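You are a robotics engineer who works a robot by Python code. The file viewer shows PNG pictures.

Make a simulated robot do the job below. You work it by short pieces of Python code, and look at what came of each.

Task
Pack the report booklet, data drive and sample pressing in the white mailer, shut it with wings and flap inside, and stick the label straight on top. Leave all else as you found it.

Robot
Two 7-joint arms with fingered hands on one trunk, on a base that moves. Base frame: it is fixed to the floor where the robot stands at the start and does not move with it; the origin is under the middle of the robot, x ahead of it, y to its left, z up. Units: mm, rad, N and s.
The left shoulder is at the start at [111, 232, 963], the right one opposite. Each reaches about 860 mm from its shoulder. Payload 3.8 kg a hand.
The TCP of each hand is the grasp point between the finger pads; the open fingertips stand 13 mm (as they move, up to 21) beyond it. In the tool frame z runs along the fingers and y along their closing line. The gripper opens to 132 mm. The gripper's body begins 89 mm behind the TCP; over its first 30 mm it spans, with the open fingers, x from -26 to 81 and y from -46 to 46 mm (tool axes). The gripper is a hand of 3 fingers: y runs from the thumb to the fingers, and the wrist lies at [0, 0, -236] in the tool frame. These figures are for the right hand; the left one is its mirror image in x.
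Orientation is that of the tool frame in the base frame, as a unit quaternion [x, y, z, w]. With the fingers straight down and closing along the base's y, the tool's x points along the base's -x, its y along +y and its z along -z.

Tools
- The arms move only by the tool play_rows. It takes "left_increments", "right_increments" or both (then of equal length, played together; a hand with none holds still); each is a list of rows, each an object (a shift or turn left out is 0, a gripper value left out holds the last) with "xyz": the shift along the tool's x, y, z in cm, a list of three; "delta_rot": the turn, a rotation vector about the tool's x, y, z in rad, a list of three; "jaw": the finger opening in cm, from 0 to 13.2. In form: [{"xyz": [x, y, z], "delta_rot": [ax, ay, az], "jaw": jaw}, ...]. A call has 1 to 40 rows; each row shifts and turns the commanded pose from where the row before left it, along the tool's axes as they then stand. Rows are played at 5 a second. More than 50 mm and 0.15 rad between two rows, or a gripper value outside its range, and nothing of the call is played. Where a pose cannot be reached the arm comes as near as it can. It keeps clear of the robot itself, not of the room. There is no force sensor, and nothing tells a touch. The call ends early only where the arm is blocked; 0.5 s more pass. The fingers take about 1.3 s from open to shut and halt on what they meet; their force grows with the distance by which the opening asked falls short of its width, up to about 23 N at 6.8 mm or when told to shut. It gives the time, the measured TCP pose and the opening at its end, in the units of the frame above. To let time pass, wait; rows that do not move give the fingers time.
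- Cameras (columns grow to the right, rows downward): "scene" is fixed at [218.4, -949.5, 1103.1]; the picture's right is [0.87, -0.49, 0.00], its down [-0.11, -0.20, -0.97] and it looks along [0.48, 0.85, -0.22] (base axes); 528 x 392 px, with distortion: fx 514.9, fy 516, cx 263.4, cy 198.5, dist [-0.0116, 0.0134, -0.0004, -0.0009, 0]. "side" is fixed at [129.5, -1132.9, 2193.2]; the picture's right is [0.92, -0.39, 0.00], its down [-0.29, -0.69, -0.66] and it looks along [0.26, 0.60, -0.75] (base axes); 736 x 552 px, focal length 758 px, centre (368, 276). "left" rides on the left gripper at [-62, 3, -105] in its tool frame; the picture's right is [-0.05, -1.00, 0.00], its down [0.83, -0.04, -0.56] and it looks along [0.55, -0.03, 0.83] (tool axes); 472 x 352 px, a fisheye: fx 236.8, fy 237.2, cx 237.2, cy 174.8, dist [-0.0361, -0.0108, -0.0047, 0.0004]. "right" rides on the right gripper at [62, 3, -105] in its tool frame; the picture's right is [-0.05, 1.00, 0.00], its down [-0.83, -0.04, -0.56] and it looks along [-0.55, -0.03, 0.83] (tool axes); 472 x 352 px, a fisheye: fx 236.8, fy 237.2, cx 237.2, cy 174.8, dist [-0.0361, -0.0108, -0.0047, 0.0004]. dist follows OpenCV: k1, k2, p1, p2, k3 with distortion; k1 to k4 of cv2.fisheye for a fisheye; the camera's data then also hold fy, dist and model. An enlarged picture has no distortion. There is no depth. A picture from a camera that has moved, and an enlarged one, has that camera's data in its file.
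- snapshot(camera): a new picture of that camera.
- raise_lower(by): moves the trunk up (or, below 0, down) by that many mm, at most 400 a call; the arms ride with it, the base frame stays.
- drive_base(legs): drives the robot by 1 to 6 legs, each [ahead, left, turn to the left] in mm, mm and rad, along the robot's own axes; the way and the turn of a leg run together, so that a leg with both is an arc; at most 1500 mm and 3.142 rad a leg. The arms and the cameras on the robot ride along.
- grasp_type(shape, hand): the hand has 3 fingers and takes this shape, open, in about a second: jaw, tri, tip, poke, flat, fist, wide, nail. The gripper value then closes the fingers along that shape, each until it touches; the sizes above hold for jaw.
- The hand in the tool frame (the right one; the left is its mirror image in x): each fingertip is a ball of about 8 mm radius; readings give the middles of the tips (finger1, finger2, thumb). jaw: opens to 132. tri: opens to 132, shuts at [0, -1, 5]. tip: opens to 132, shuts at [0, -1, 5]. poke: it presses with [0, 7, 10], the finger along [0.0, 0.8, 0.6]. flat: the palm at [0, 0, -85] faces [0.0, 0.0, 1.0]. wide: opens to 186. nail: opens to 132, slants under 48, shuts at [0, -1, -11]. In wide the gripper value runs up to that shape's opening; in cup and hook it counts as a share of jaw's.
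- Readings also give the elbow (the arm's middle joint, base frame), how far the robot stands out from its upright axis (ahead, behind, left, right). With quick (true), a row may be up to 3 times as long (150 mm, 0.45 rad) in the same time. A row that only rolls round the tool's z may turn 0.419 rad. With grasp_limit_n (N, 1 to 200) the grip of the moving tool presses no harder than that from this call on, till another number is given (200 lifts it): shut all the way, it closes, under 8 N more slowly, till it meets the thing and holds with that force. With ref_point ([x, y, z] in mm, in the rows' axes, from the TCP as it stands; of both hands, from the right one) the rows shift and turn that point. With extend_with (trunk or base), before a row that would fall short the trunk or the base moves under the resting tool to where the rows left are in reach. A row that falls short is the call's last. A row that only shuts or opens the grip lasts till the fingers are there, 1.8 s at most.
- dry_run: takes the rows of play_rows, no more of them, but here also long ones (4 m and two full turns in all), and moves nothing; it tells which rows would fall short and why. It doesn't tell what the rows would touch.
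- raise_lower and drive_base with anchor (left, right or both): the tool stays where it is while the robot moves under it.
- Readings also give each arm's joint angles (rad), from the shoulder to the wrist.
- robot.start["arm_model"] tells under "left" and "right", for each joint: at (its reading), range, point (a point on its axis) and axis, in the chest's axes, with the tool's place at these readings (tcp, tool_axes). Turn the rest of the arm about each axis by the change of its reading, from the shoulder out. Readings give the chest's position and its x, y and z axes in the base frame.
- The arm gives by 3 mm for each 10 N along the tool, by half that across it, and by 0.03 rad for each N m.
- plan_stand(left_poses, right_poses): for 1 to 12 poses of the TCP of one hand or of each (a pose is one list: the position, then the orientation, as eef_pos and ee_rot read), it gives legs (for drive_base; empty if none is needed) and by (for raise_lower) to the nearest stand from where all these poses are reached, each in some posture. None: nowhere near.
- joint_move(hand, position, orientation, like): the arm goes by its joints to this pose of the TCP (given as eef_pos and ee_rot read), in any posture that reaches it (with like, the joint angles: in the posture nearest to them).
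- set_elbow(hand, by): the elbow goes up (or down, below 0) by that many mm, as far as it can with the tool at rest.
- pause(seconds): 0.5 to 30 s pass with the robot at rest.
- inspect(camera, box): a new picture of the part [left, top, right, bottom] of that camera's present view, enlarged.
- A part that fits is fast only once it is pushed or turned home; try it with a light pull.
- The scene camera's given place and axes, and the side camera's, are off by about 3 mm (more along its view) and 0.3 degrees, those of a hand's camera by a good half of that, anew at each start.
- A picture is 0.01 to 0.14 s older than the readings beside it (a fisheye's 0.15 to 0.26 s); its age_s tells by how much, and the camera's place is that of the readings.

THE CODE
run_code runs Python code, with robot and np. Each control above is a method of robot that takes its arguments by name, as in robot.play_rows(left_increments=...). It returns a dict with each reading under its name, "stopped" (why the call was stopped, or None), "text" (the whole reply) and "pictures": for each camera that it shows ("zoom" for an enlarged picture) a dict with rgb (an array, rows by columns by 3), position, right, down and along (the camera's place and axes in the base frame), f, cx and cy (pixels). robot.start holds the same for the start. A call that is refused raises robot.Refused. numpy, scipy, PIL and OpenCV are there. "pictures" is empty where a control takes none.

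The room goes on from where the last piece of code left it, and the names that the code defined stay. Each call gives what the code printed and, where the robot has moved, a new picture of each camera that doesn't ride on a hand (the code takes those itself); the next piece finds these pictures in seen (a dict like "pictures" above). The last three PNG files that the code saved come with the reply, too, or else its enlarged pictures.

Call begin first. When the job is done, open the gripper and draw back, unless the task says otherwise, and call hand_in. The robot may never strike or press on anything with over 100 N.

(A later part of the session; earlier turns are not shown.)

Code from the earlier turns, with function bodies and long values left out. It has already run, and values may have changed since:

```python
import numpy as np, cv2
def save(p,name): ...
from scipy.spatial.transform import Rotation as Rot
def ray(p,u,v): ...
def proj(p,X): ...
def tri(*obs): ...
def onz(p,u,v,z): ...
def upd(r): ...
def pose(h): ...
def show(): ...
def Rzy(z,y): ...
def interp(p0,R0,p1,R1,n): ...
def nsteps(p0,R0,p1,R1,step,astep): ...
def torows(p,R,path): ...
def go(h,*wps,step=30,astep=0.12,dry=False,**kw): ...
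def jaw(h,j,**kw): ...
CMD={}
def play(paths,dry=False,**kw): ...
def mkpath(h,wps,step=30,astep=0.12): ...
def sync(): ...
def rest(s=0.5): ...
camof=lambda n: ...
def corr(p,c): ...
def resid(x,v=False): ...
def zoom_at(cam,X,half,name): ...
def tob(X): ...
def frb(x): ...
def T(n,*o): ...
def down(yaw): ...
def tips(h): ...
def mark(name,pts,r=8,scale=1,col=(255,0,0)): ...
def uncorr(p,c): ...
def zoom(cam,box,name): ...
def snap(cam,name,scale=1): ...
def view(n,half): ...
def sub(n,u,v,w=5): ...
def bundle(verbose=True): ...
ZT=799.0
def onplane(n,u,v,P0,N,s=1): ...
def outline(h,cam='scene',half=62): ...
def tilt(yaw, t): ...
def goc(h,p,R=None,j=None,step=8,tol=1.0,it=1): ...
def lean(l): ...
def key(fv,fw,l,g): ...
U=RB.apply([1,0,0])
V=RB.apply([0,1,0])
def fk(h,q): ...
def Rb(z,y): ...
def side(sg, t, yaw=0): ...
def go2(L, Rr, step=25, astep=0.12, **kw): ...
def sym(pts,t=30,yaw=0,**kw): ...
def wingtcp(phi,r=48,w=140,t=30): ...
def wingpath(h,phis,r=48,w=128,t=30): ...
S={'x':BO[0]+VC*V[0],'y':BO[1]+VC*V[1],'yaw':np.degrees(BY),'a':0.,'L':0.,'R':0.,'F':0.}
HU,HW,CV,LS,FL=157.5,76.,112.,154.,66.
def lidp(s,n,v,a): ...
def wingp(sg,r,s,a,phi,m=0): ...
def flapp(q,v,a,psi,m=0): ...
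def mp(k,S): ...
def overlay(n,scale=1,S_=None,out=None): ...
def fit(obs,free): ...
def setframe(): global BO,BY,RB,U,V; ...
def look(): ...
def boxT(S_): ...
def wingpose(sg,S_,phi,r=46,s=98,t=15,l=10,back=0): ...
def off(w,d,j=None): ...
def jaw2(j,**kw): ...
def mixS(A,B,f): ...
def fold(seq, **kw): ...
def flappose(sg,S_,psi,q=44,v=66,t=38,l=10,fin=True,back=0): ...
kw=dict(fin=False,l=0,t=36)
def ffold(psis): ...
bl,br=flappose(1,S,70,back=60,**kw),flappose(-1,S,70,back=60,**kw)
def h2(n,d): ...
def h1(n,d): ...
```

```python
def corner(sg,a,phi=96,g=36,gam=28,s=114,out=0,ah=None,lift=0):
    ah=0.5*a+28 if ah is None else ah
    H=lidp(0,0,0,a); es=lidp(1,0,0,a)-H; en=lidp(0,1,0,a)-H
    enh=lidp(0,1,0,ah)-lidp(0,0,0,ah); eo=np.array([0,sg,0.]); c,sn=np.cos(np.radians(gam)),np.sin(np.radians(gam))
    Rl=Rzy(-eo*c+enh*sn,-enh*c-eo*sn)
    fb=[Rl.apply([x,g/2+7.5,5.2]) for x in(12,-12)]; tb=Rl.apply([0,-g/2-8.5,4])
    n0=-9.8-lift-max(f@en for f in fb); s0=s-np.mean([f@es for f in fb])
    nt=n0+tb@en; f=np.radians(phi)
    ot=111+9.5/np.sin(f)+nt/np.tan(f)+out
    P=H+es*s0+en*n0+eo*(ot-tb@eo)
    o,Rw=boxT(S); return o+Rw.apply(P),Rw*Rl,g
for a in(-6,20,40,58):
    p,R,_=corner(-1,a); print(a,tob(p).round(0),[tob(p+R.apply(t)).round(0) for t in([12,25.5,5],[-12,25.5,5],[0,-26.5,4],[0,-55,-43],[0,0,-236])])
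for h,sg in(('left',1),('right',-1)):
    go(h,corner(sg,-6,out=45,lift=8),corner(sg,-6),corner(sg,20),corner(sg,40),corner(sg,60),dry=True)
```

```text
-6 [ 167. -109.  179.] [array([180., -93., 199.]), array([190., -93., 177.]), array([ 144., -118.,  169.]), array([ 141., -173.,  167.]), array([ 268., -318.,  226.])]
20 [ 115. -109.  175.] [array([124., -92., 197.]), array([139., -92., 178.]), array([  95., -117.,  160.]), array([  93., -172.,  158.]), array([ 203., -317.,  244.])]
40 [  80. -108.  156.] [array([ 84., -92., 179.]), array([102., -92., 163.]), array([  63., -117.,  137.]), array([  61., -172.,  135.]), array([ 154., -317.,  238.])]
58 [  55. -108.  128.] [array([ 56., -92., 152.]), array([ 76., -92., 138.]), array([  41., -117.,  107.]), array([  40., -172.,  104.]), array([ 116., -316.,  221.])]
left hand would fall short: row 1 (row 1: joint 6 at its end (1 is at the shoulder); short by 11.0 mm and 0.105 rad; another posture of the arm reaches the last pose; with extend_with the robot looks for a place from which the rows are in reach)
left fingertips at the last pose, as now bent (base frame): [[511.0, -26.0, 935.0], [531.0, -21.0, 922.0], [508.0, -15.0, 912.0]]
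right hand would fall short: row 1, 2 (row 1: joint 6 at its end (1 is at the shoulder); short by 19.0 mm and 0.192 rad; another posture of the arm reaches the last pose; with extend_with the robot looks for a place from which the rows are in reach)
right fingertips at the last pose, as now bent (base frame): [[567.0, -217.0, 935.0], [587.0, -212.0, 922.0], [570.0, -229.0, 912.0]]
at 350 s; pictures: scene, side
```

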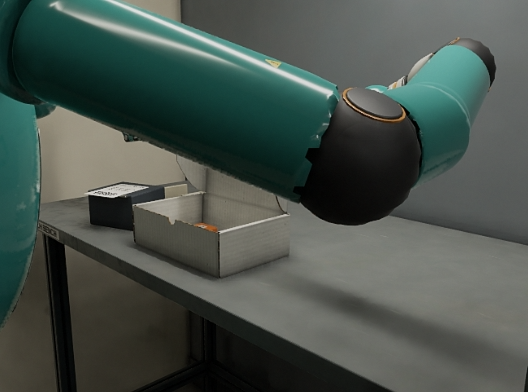

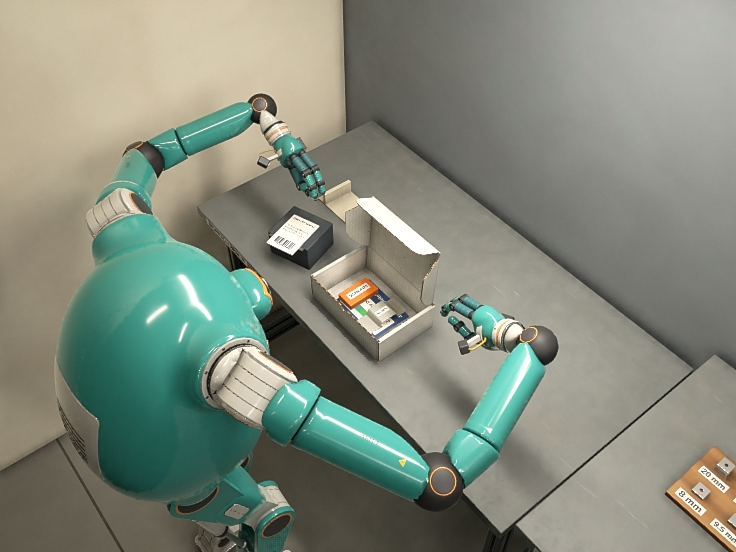

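```python
def cp(sg,a,out=0,lift=0):
    return corner(sg,a,g=42,gam=26,ah=0.2*a+46,out=out+np.interp(a,[-6,12],[6,0]),lift=lift,phi=95,s=np.interp(a,[-6,50],[118,120]))
for a in(-6,12,25,40,58):
    p,R,_=cp(-1,a); print(a,tob(p).round(0),[tob(p+R.apply(t)).round(0) for t in([12,28.5,5],[-12,28.5,5],[0,-29.5,4],[0,-57,-43],[0,0,-236])])
ok=True
for h,sg in(('left',1),('right',-1)):
    r=go(h,cp(sg,-6,out=45,lift=8),cp(sg,-6),cp(sg,20),cp(sg,40),cp(sg,60),dry=True); ok&=r['text'].startswith('every')
if ok:
    go2([cp(1,-6,out=55,lift=10),cp(1,-6,out=25,lift=8)],[cp(-1,-6,out=55,lift=10),cp(-1,-6,out=25,lift=8)],step=18)
    go2([cp(1,-6,lift=5)],[cp(-1,-6,lift=5)],step=8); rest(); show()
    snap('left','l16',2); snap('right','r10',2); zoom('side',[280,170,490,372],'dd')
```

```text
-6 [ 172. -116.  175.] [array([180., -99., 200.]), array([197., -99., 183.]), array([ 152., -125.,  155.]), array([ 149., -180.,  152.]), array([ 246., -328.,  248.])]
12 [ 134. -109.  178.] [array([140., -92., 204.]), array([158., -92., 188.]), array([ 115., -118.,  157.]), array([ 112., -173.,  154.]), array([ 203., -321.,  255.])]
25 [ 106. -108.  172.] [array([112., -91., 198.]), array([130., -91., 183.]), array([  88., -118.,  150.]), array([  86., -172.,  147.]), array([ 171., -321.,  253.])]
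40 [  77. -108.  157.] [array([ 81., -91., 183.]), array([100., -91., 169.]), array([  60., -117.,  134.]), array([  58., -172.,  131.]), array([ 137., -320.,  241.])]
58 [  48. -108.  128.] [array([ 51., -91., 154.]), array([ 71., -91., 142.]), array([  33., -117.,  104.]), array([  31., -171.,  101.]), array([ 104., -320.,  216.])]
every row is in reach
left fingertips at the last pose, as now bent (base frame): [[505.0, -28.0, 936.0], [525.0, -23.0, 923.0], [501.0, -18.0, 912.0]]
every row is in reach
right fingertips at the last pose, as now bent (base frame): [[561.0, -219.0, 935.0], [581.0, -214.0, 923.0], [564.0, -230.0, 912.0]]
ERR left [-7.6 32.8 -2.3] 0.009
cmd reset time_s: 352.7
left_eef_pos: [622.4, 83.4, 970.8]
left_ee_rot: [0.746, 0.311, -0.259, 0.53]
left_finger_gap: 41.7
left_shape: jaw
left_fingertips: [[-11.6, 29.5, 5.8], [13.0, 29.2, 4.9], [0.2, -30.1, 4.3]]
left_joint angles: [1.353, 0.641, -0.67, 0.358, 2.236, -1.916, -0.976]
left_elbow: [365.7, 180.
ERR right [  7.1 -31.9  -0.7] 0.029
cmd reset time_s: 352.7
left_eef_pos: [622.4, 83.4, 970.8]
left_ee_rot: [0.746, 0.311, -0.259, 0.53]
left_finger_gap: 41.7
left_shape: jaw
left_fingertips: [[-11.6, 29.5, 5.8], [13.0, 29.2, 4.9], [0.2, -30.1, 4.3]]
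left_joint angles: [1.353, 0.641, -0.67, 0.358, 2.236, -1.916, -0.976]
left_elbow: [365.7, 180.
ERR left [-1.7 -1.4  0.2] 0.008
left [632.5  23.9 973.7] y [ 0.73 -0.24  0.64] z [-0.04 -0.95 -0.31] gap 40.6 q [ 1.25  0.66 -0.62  0.72  2.24 -1.71 -0.79] elb [351.0, 191.4, 1067.5]
right [ 698.9 -198.1  973.2] y [0.49 0.6  0.63] z [-0.55  0.78 -0.31] gap 41.7 q [ 1.32  0.59 -0.6   0.52  2.18 -1.82 -0.87] elb [542.1, -458.3, 1080.2]
t 356.1 base [132.0, -233.4, 0.267] trunk [-462.0, 19.0]
at 356 s; pictures: scene, side, l16.png, r10.png, dd.png
```

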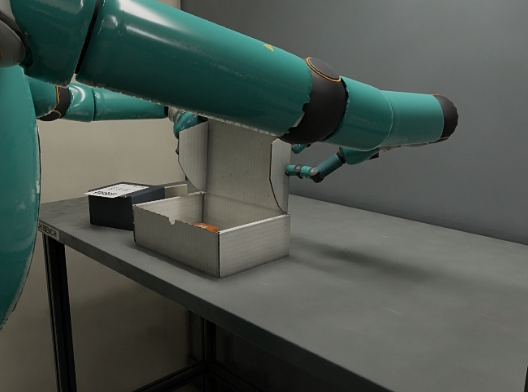

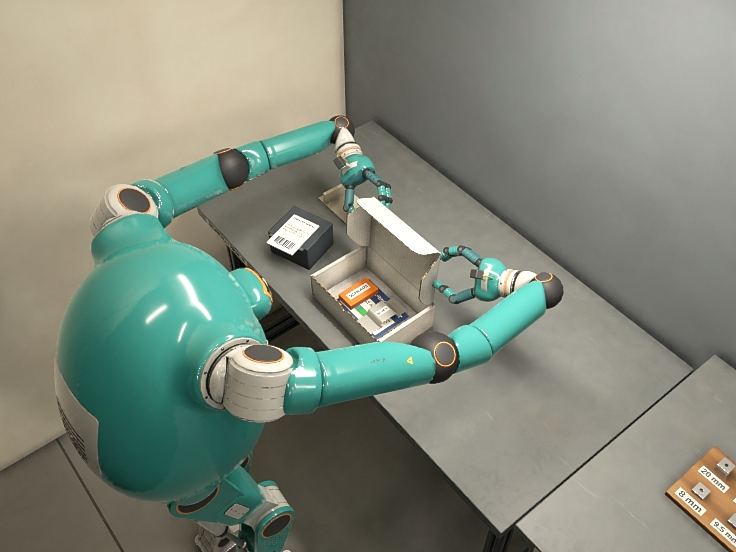

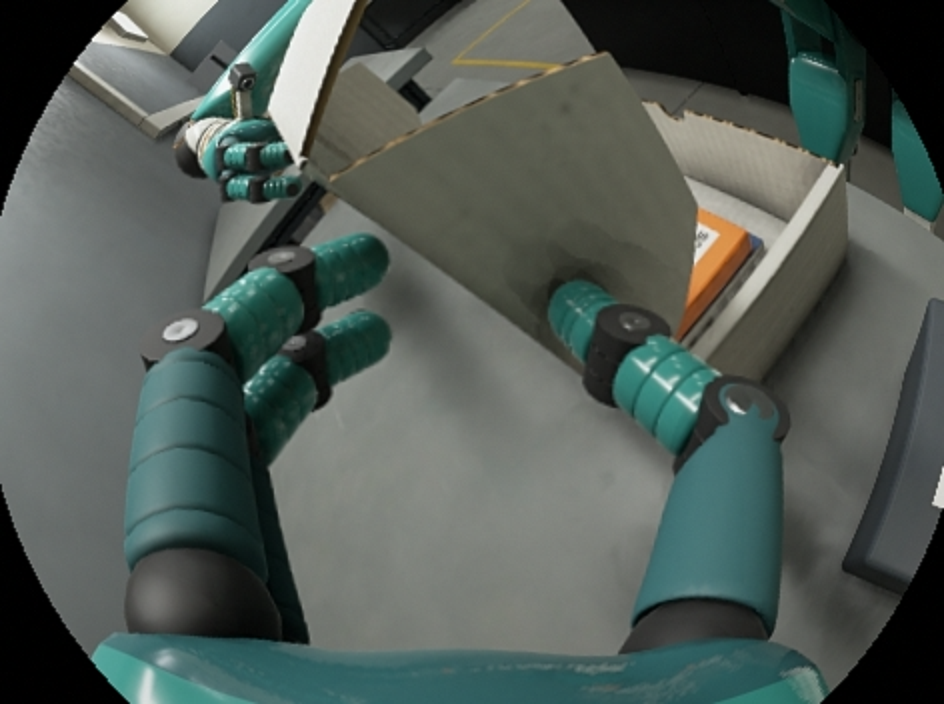

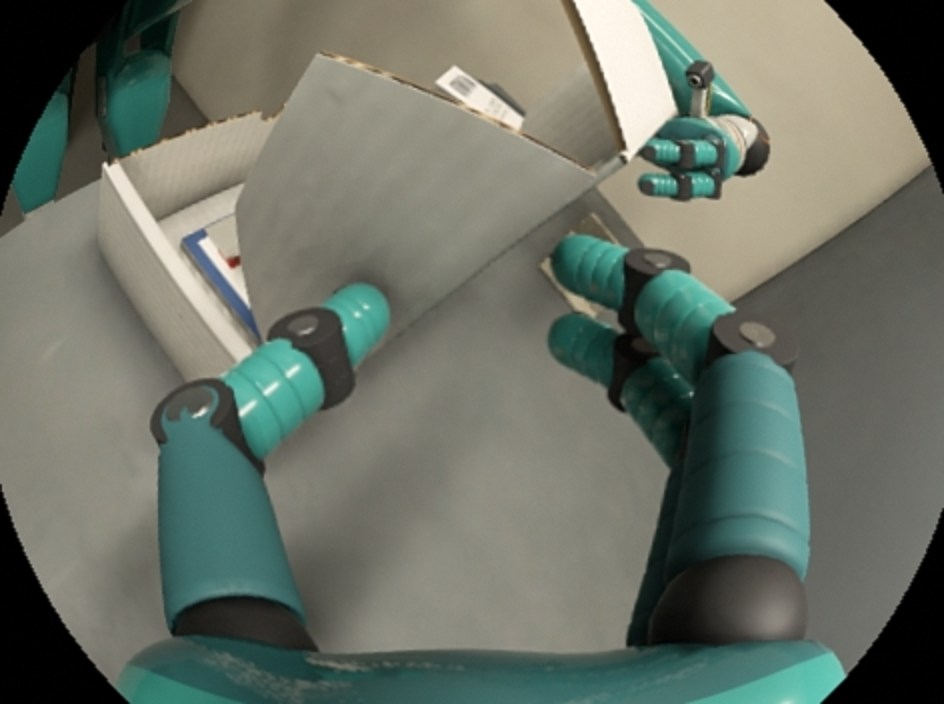

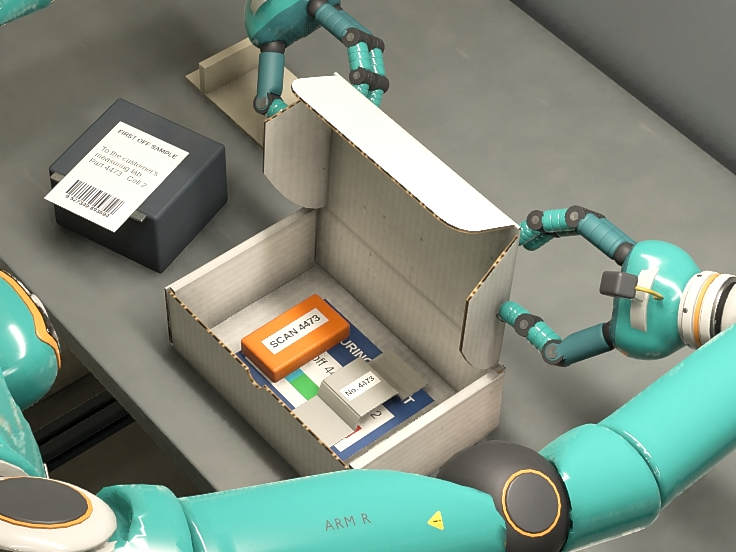

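```python
def cp(sg,a,out=0,lift=0,g=56):
    return corner(sg,a,g=g,gam=26,ah=0.2*a+46,out=out,lift=lift,phi=95,s=118)
def cplay(seq): return play({'left':[cp(1,*x) for x in seq],'right':[cp(-1,*x) for x in seq]})
go2([cp(1,-6,14,3)],[cp(-1,-6,14,3)],step=6); rest()
cplay([(a,14,0) for a in np.arange(-6,10.1,2)]+[(10,o,0) for o in np.arange(12,-0.1,-2)]); rest()
for h in CMD: print(h,tob(pose(h)[0]).round(1),(pose(h)[0]-CMD[h][0]).round(1))
S.update(a=10,L=95,R=95)
snap('left','l16',2); overlay('l16',2); snap('right','r10',2); overlay('r10',2); zoom('side',[280,170,490,372],'dd'); overlay('dd')
```

```text
ERR left [-1.  -3.   0.1] 0.008
ERR left [-1.4 -1.6 -1.3] 0.011
ERR right [-0.3 -1.8  1.1] 0.006
left [132.3 104.1 172. ] [-1.4 -1.6 -1.2]
right [ 133.3 -106.9  174.3] [-0.3 -1.8  1.1]
at 362 s; pictures: scene, side, l16.png, r10.png, dd.png
```

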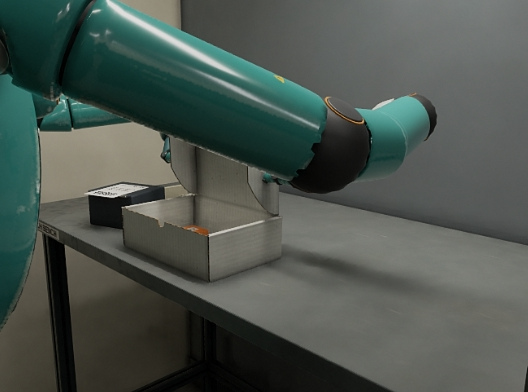

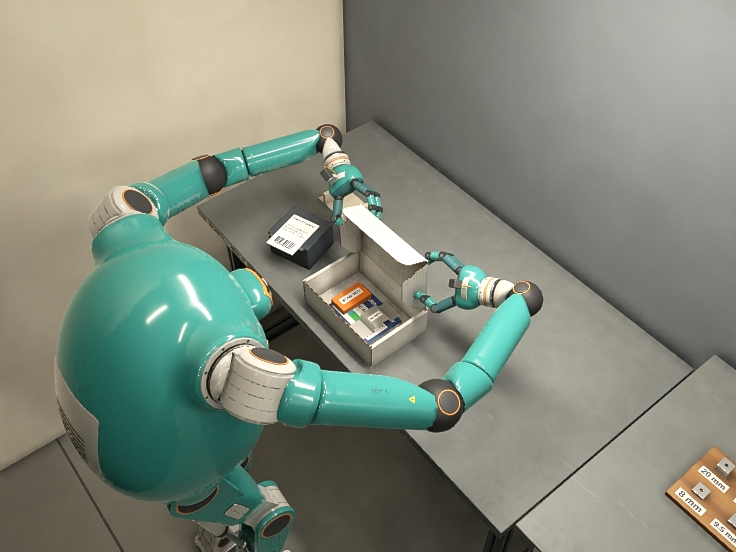

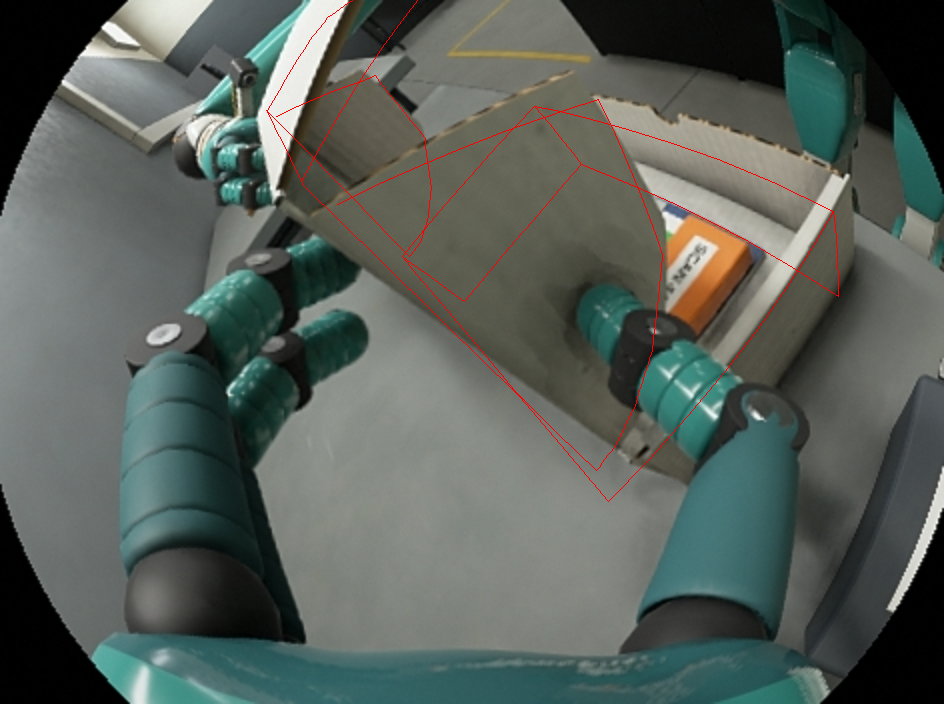

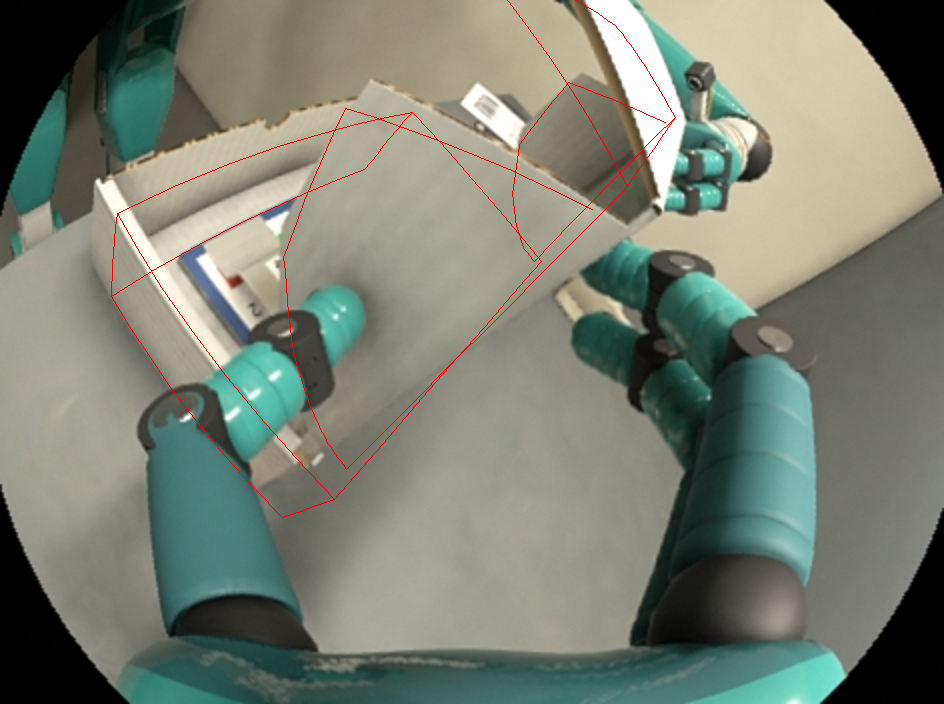

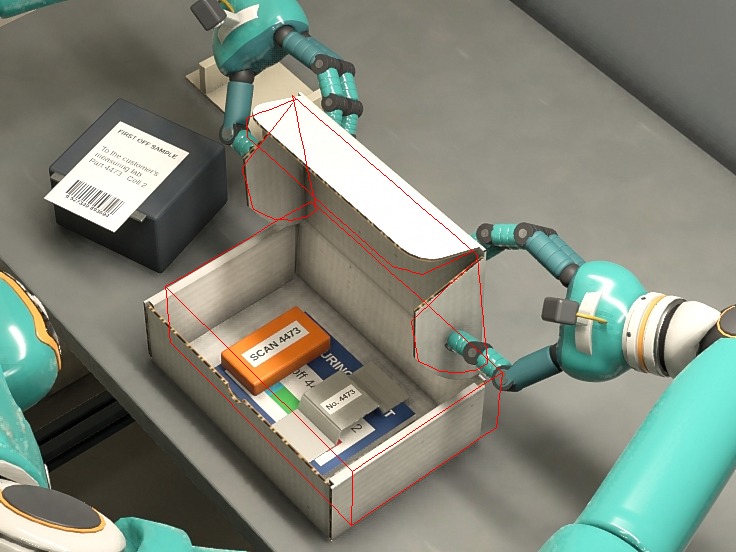

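```python
wl,wr=CMD['left'],CMD['right']
go2([off(wl,24*U)],[off(wr,24*U)],step=3); rest()
for h in CMD: print(h,tob(pose(h)[0]).round(1),(pose(h)[0]-CMD[h][0]).round(1))
S.update(a=0)
snap('left','l16',2); overlay('l16',2); snap('right','r10',2); overlay('r10',2); zoom('side',[280,170,490,372],'dd')
```

```text
ERR right [ 1.3 -1.7  0.5] 0.006
left [158.6 105.  172.7] [ 0.5 -0.1 -0.5]
right [ 159.  -107.3  173.6] [ 1.4 -1.8  0.4]
at 364 s; pictures: scene, side, l16.png, r10.png, dd.png
```

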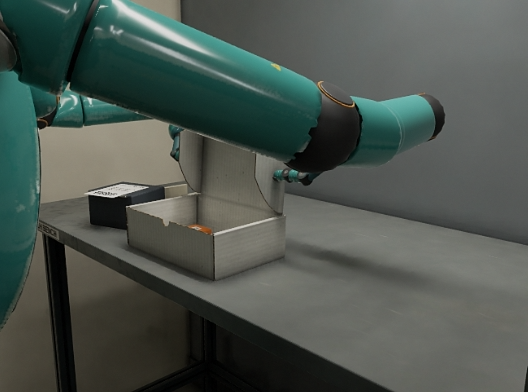

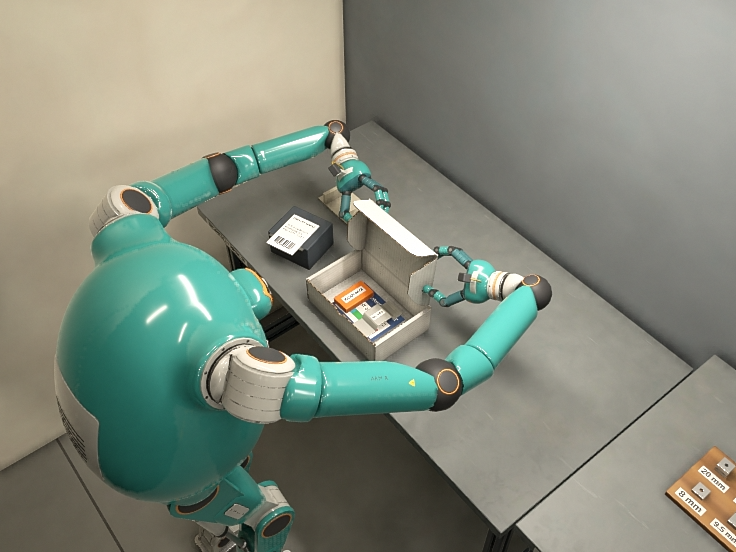

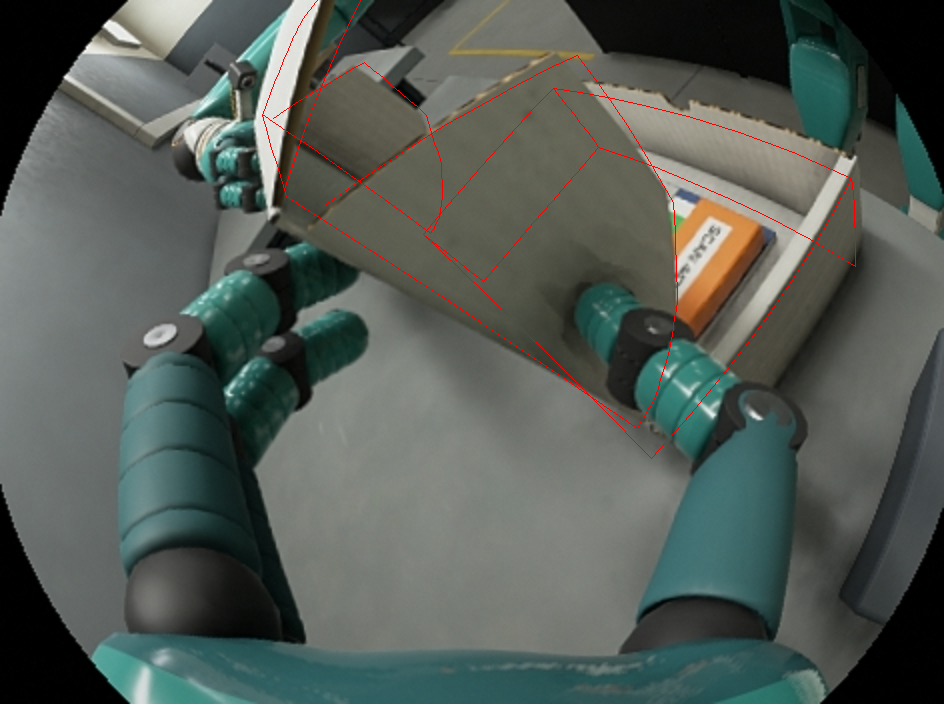

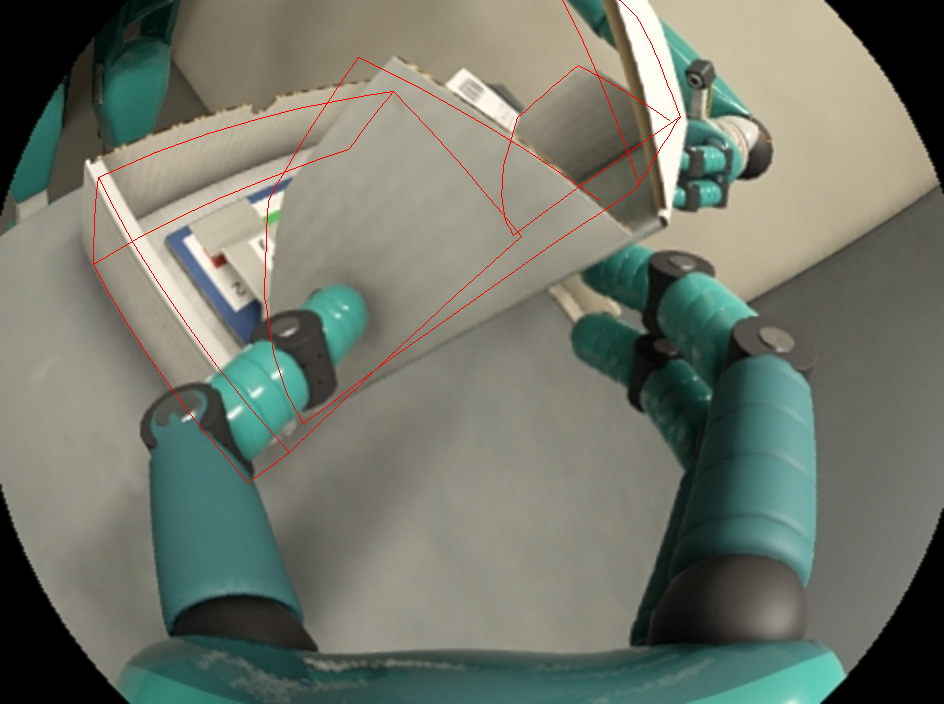

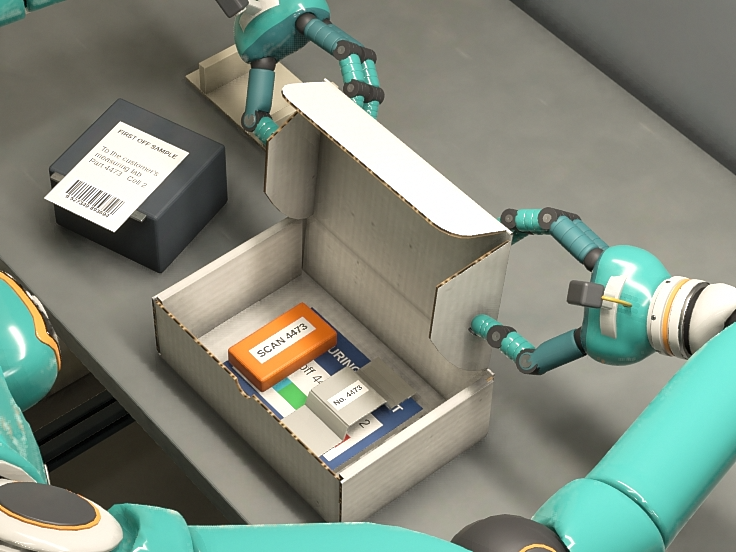

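```python
fit(h1('dd',dict(bFLt=(153,299),bFRt=(342,481),bFRb=(341,533),bBRt=(494,374),bBRb=(488,432),lR=(512,233),wR5=(437,285),wR4=(431,340),wL5=(267,143),wL4=(265,192)))+
 h2('r10',dict(bFRt=(85,162),bFRb=(83,247),wR5=(395,57),lR=(664,217)))+h2('l16',dict(bFLt=(857,157),wL5=(551,53),lL=(272,212))),['x','y','yaw','a','L','R'])
print(tob([S['x'],S['y'],ZT])); setframe()
def lidc(X,a=None):
    a=S['a'] if a is None else a; H=lidp(0,0,0,a); q=tob(X)-H
    return np.array([q@(lidp(1,0,0,a)-H),q@(lidp(0,1,0,a)-H),q[1]])
for h in CMD: print(h,[lidc(t).round(1) for t in tips(h)])
for a in(-8,0,10,20,30,45):
    p,R,_=cp(-1,a); print(a,[lidc(p+R.apply(t),a).round(1) for t in([12,35.5,5],[-12,35.5,5],[0,-36.5,4])])
```

```text
{'x': 484.0, 'y': -141.4, 'yaw': 17.0, 'a': -7.3, 'L': 98.9, 'R': 96.9, 'F': 69.7} res mm [1.7 1.7 2.1 4.  1.5 0.8 1.1 3.1 2.  2.8 2.5 4.1 2.1 2.7 0.3 4.1 2. ]
[-12.977  -2.635   0.   ]
left [array([129. , -11.2,  84.2]), array([116.3, -29.6,  84.4]), array([ 68.7,  16.6, 117. ])]
right [array([129.8,  -7.9, -86.2]), array([116. , -27.1, -88.3]), array([  68.9,   20.9, -119.1])]
-8 [array([125.4,  -9.9, -86.3]), array([110.7, -28.9, -86.3]), array([  67.1,   19.9, -118.8])]
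0 [array([126.4,  -9.9, -85.8]), array([109.7, -27.1, -85.8]), array([  71.8,   26.2, -118.2])]
10 [array([127.5,  -9.9, -85.2]), array([108.6, -24.6, -85.2]), array([  78.5,   33.4, -117.6])]
20 [array([128.4,  -9.9, -84.6]), array([107.7, -21.9, -84.6]), array([  85.9,   39.8, -117.1])]
30 [array([129.2,  -9.9, -84.1]), array([106.9, -18.9, -84.1]), array([  94. ,   45.2, -116.6])]
45 [array([129.8,  -9.9, -83.6]), array([106.2, -14.1, -83.6]), array([ 106.9,   51.3, -116. ])]
at 364 s; pictures: none, as the robot has not moved
```

```python
def hingerot(w,da):
    H=frb([HU,0,HW]); Rr=Rot.from_rotvec(-V*np.radians(da)); return (H+Rr.apply(w[0]-H),Rr*w[1])
def lidturn(a1,hands=('left','right'),d=1.5):
    n=int(np.ceil(abs(a1-S['a'])/d)); r=play({h:[hingerot(CMD[h],(a1-S['a'])*k/n) for k in range(1,n+1)] for h in hands}); S['a']=a1; rest(); return r
lidturn(18)
snap('left','l16',2); overlay('l16',2); snap('right','r10',2); overlay('r10',2); zoom('side',[280,170,490,372],'dd'); overlay('dd')
```

```text
ERR left [-1.2 -1.3 -1.3] 0.006
ERR right [ 0.4 -1.8 -0.8] 0.006
at 369 s; pictures: scene, side, l16.png, r10.png, dd.png
```

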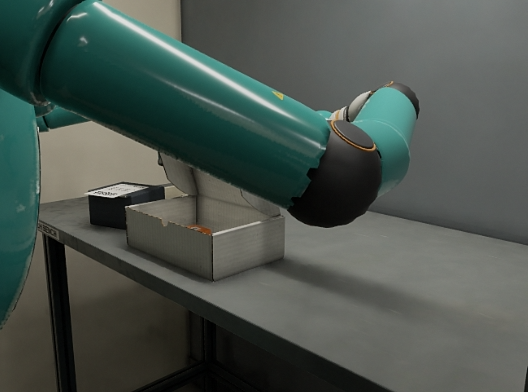

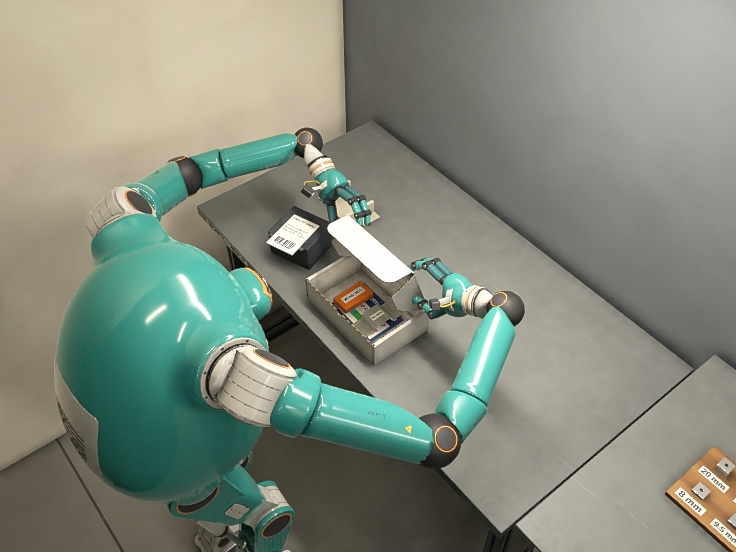

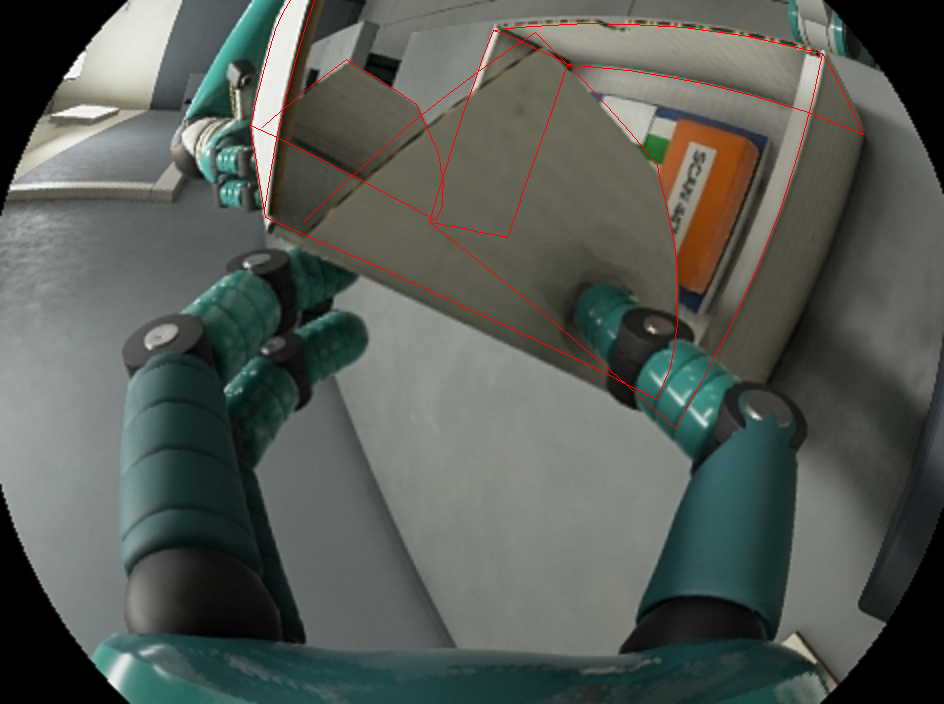

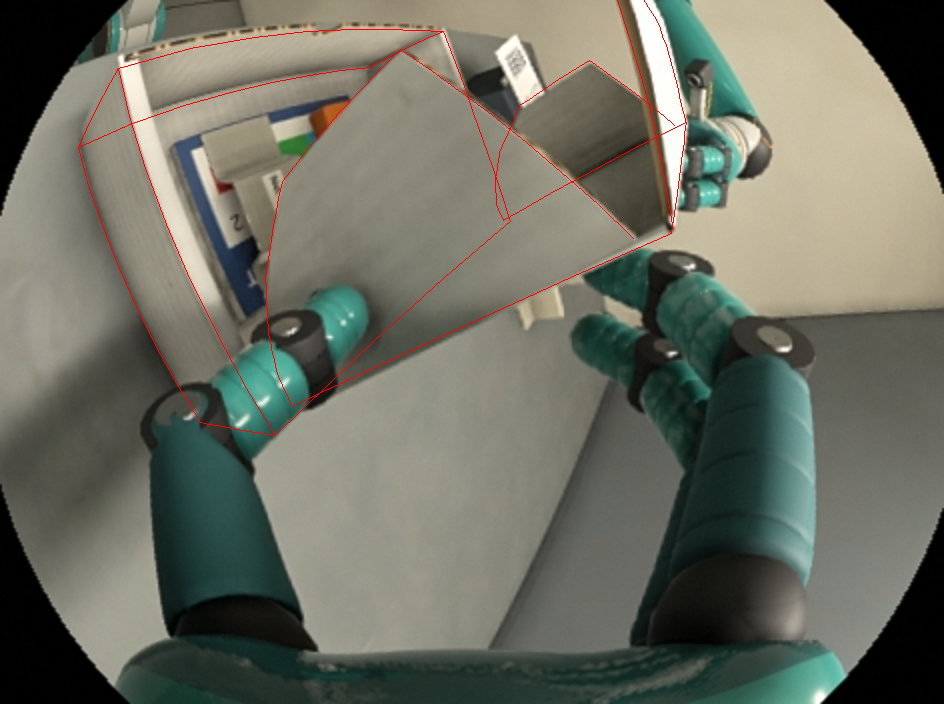

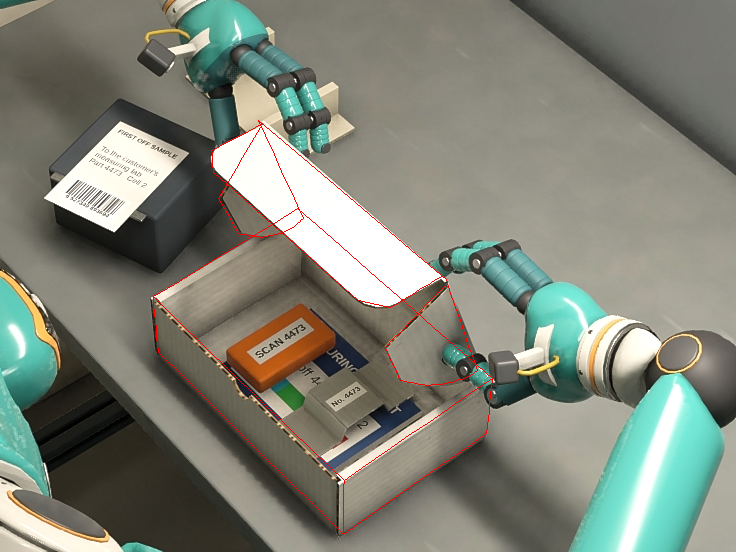

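```python
lidturn(48)
snap('left','l16',2); overlay('l16',2); snap('right','r10',2); overlay('r10',2); zoom('side',[280,170,490,372],'dd'); overlay('dd'); show()
```

```text
ERR left [ 0.8 -1.7 -2.3] 0.009
ERR right [-0.9 -3.8  0.4] 0.006
left [536.8 -17.8 940.7] y [-0.07 -0.5   0.87] z [ 0.35 -0.82 -0.44] gap 55.7 q [ 0.63  0.95 -0.4   1.89  1.86 -0.99 -1.17] elb [175.5, 273.7, 995.6]
right [ 594.6 -221.9  940.3] y [-0.31  0.35  0.88] z [-0.16  0.9  -0.41] gap 55.8 q [ 0.62  0.91 -0.35  1.81  1.93 -1.07 -1.28] elb [423.2, -640.4, 986.9]
t 374.3 base [132.0, -233.4, 0.267] trunk [-462.0, 19.0]
at 374 s; pictures: scene, side, l16.png, r10.png, dd.png
```

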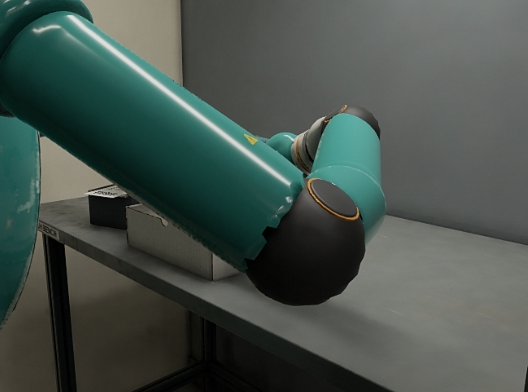

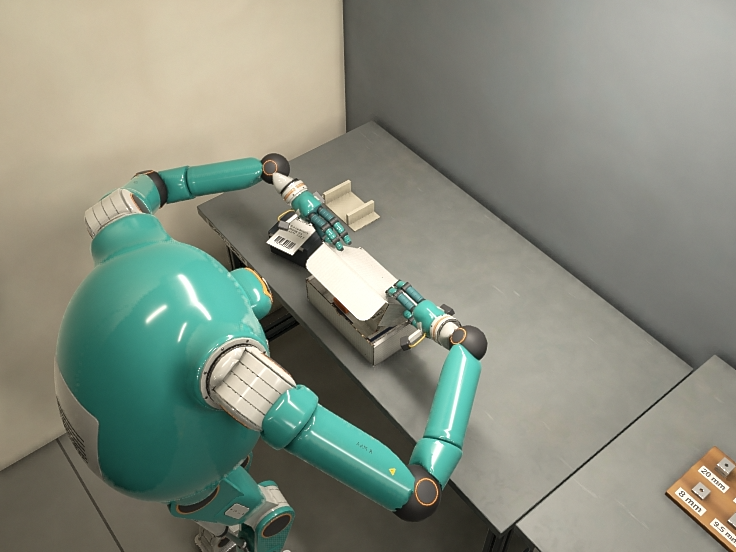

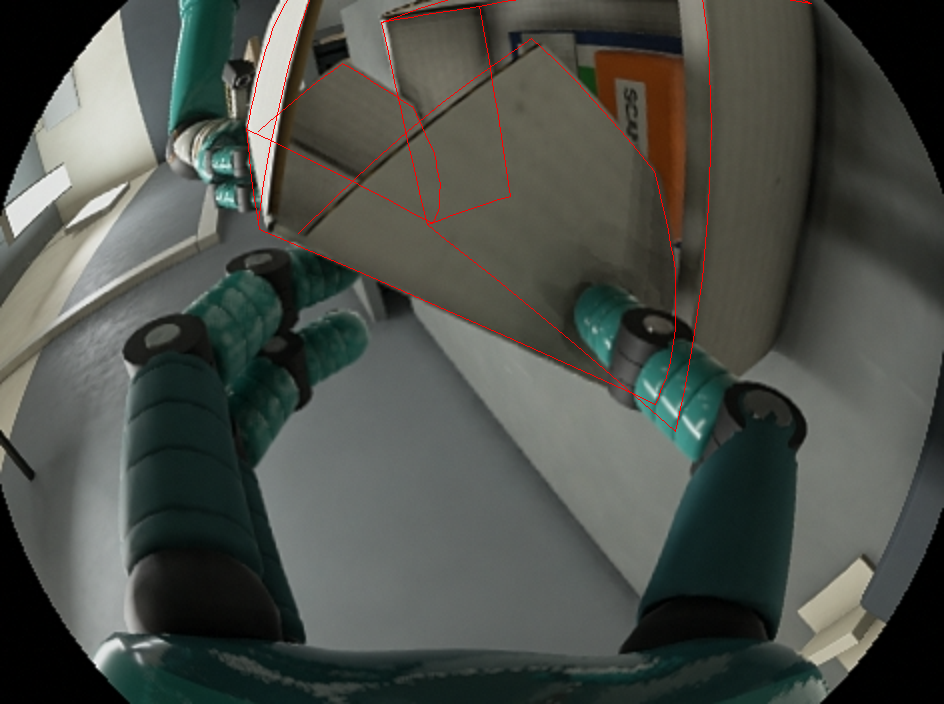

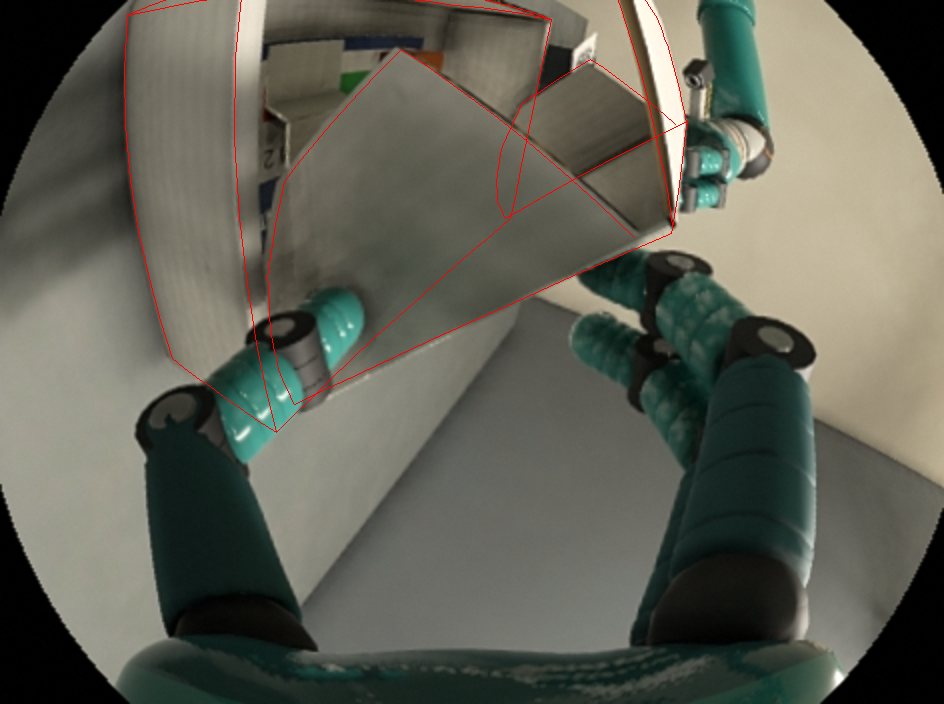

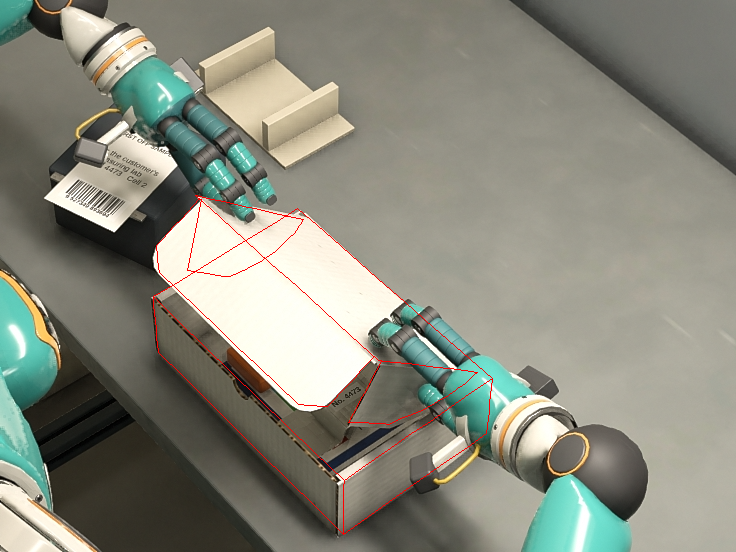

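```python
lidturn(57)
wl,wr=CMD['left'],CMD['right']
go2([off(wl,13*V)],[off(wr,-13*V)],step=3); rest()
for h in CMD: print(h,[lidc(t).round(1) for t in tips(h)])
S.update(L=88,R=88)
snap('left','l16',2); overlay('l16',2); snap('right','r10',2); overlay('r10',2); zoom('side',[280,200,470,372],'dd')
```

```text
ERR right [ 0.4 -3.4 -0.7] 0.005
ERR left [ 1.7 -1.5 -3.2] 0.009
ERR right [ 0.6 -1.9 -1.6] 0.006
left [array([126.6,  -8.5,  94.8]), array([113.8, -26.7,  95.3]), array([ 66.2,  19.3, 128.8])]
right [array([ 128.5,   -5.2, -100.2]), array([ 114.9,  -24.9, -100.4]), array([  68.2,   22.5, -132.6])]
at 379 s; pictures: scene, side, l16.png, r10.png, dd.png
```

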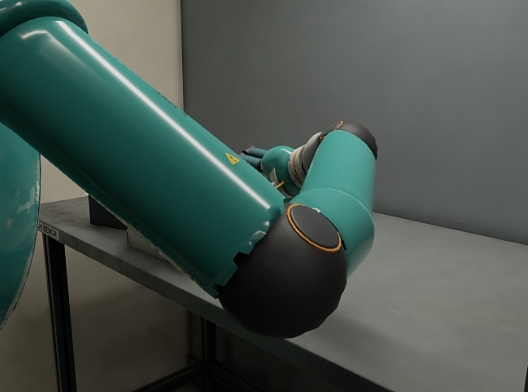

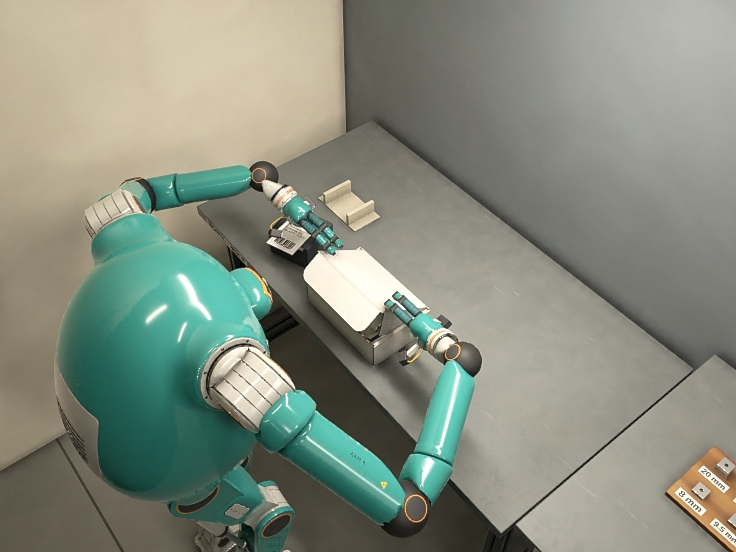

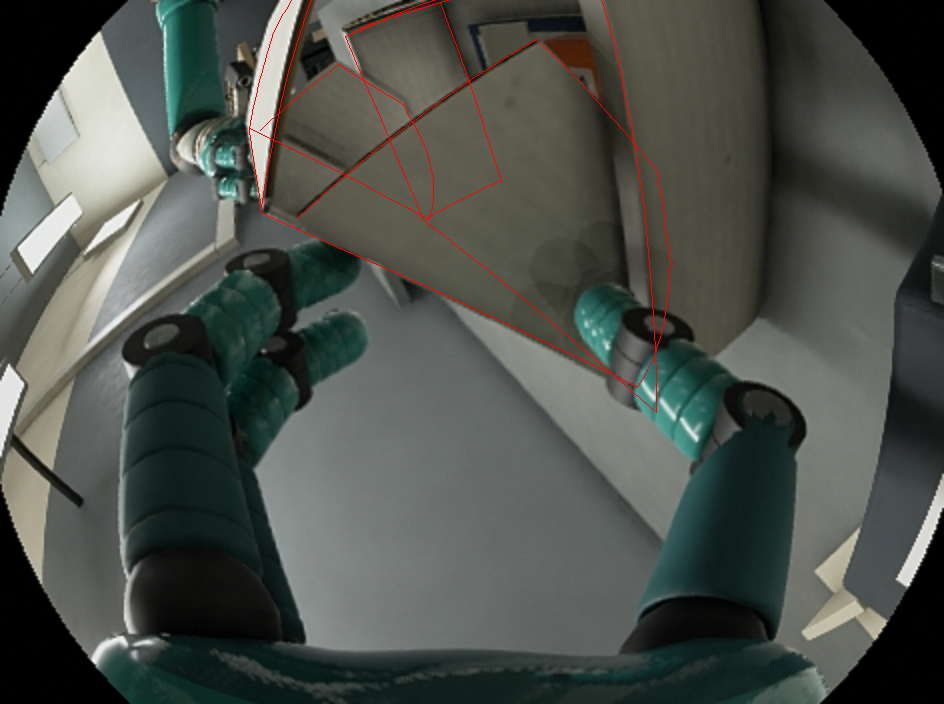

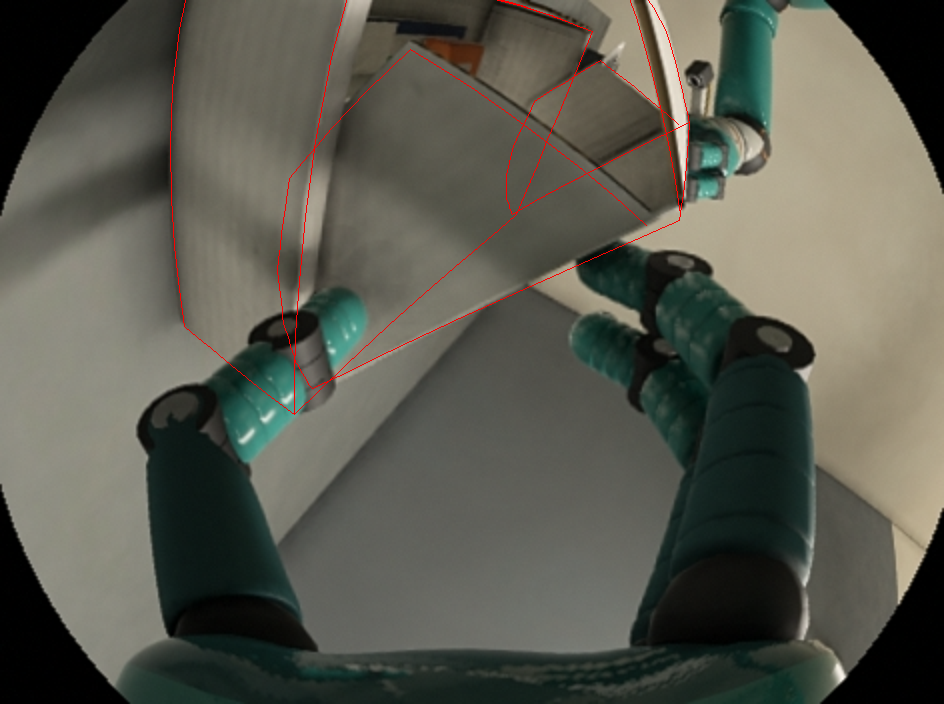

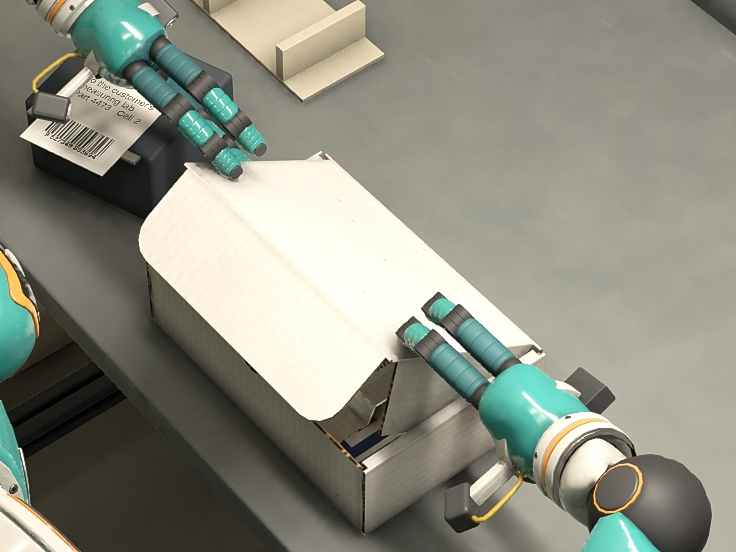

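```python
wl=CMD['left']
go('left',off(wl,[0,0,15]+8*V),off(wl,[0,0,70]+50*V),step=12)
a_keep=S['a']; lidturn(45,hands=('right',)); rest(1.0); S['a']=a_keep
snap('right','r10',2); overlay('r10',2); zoom('side',[280,200,470,372],'dd'); overlay('dd')
```

```text
ERR left [ 1.8 -1.4 -1.7] 0.008
ERR right [-0.2 -2.5  0.3] 0.006
at 384 s; pictures: scene, side, r10.png, dd.png
```

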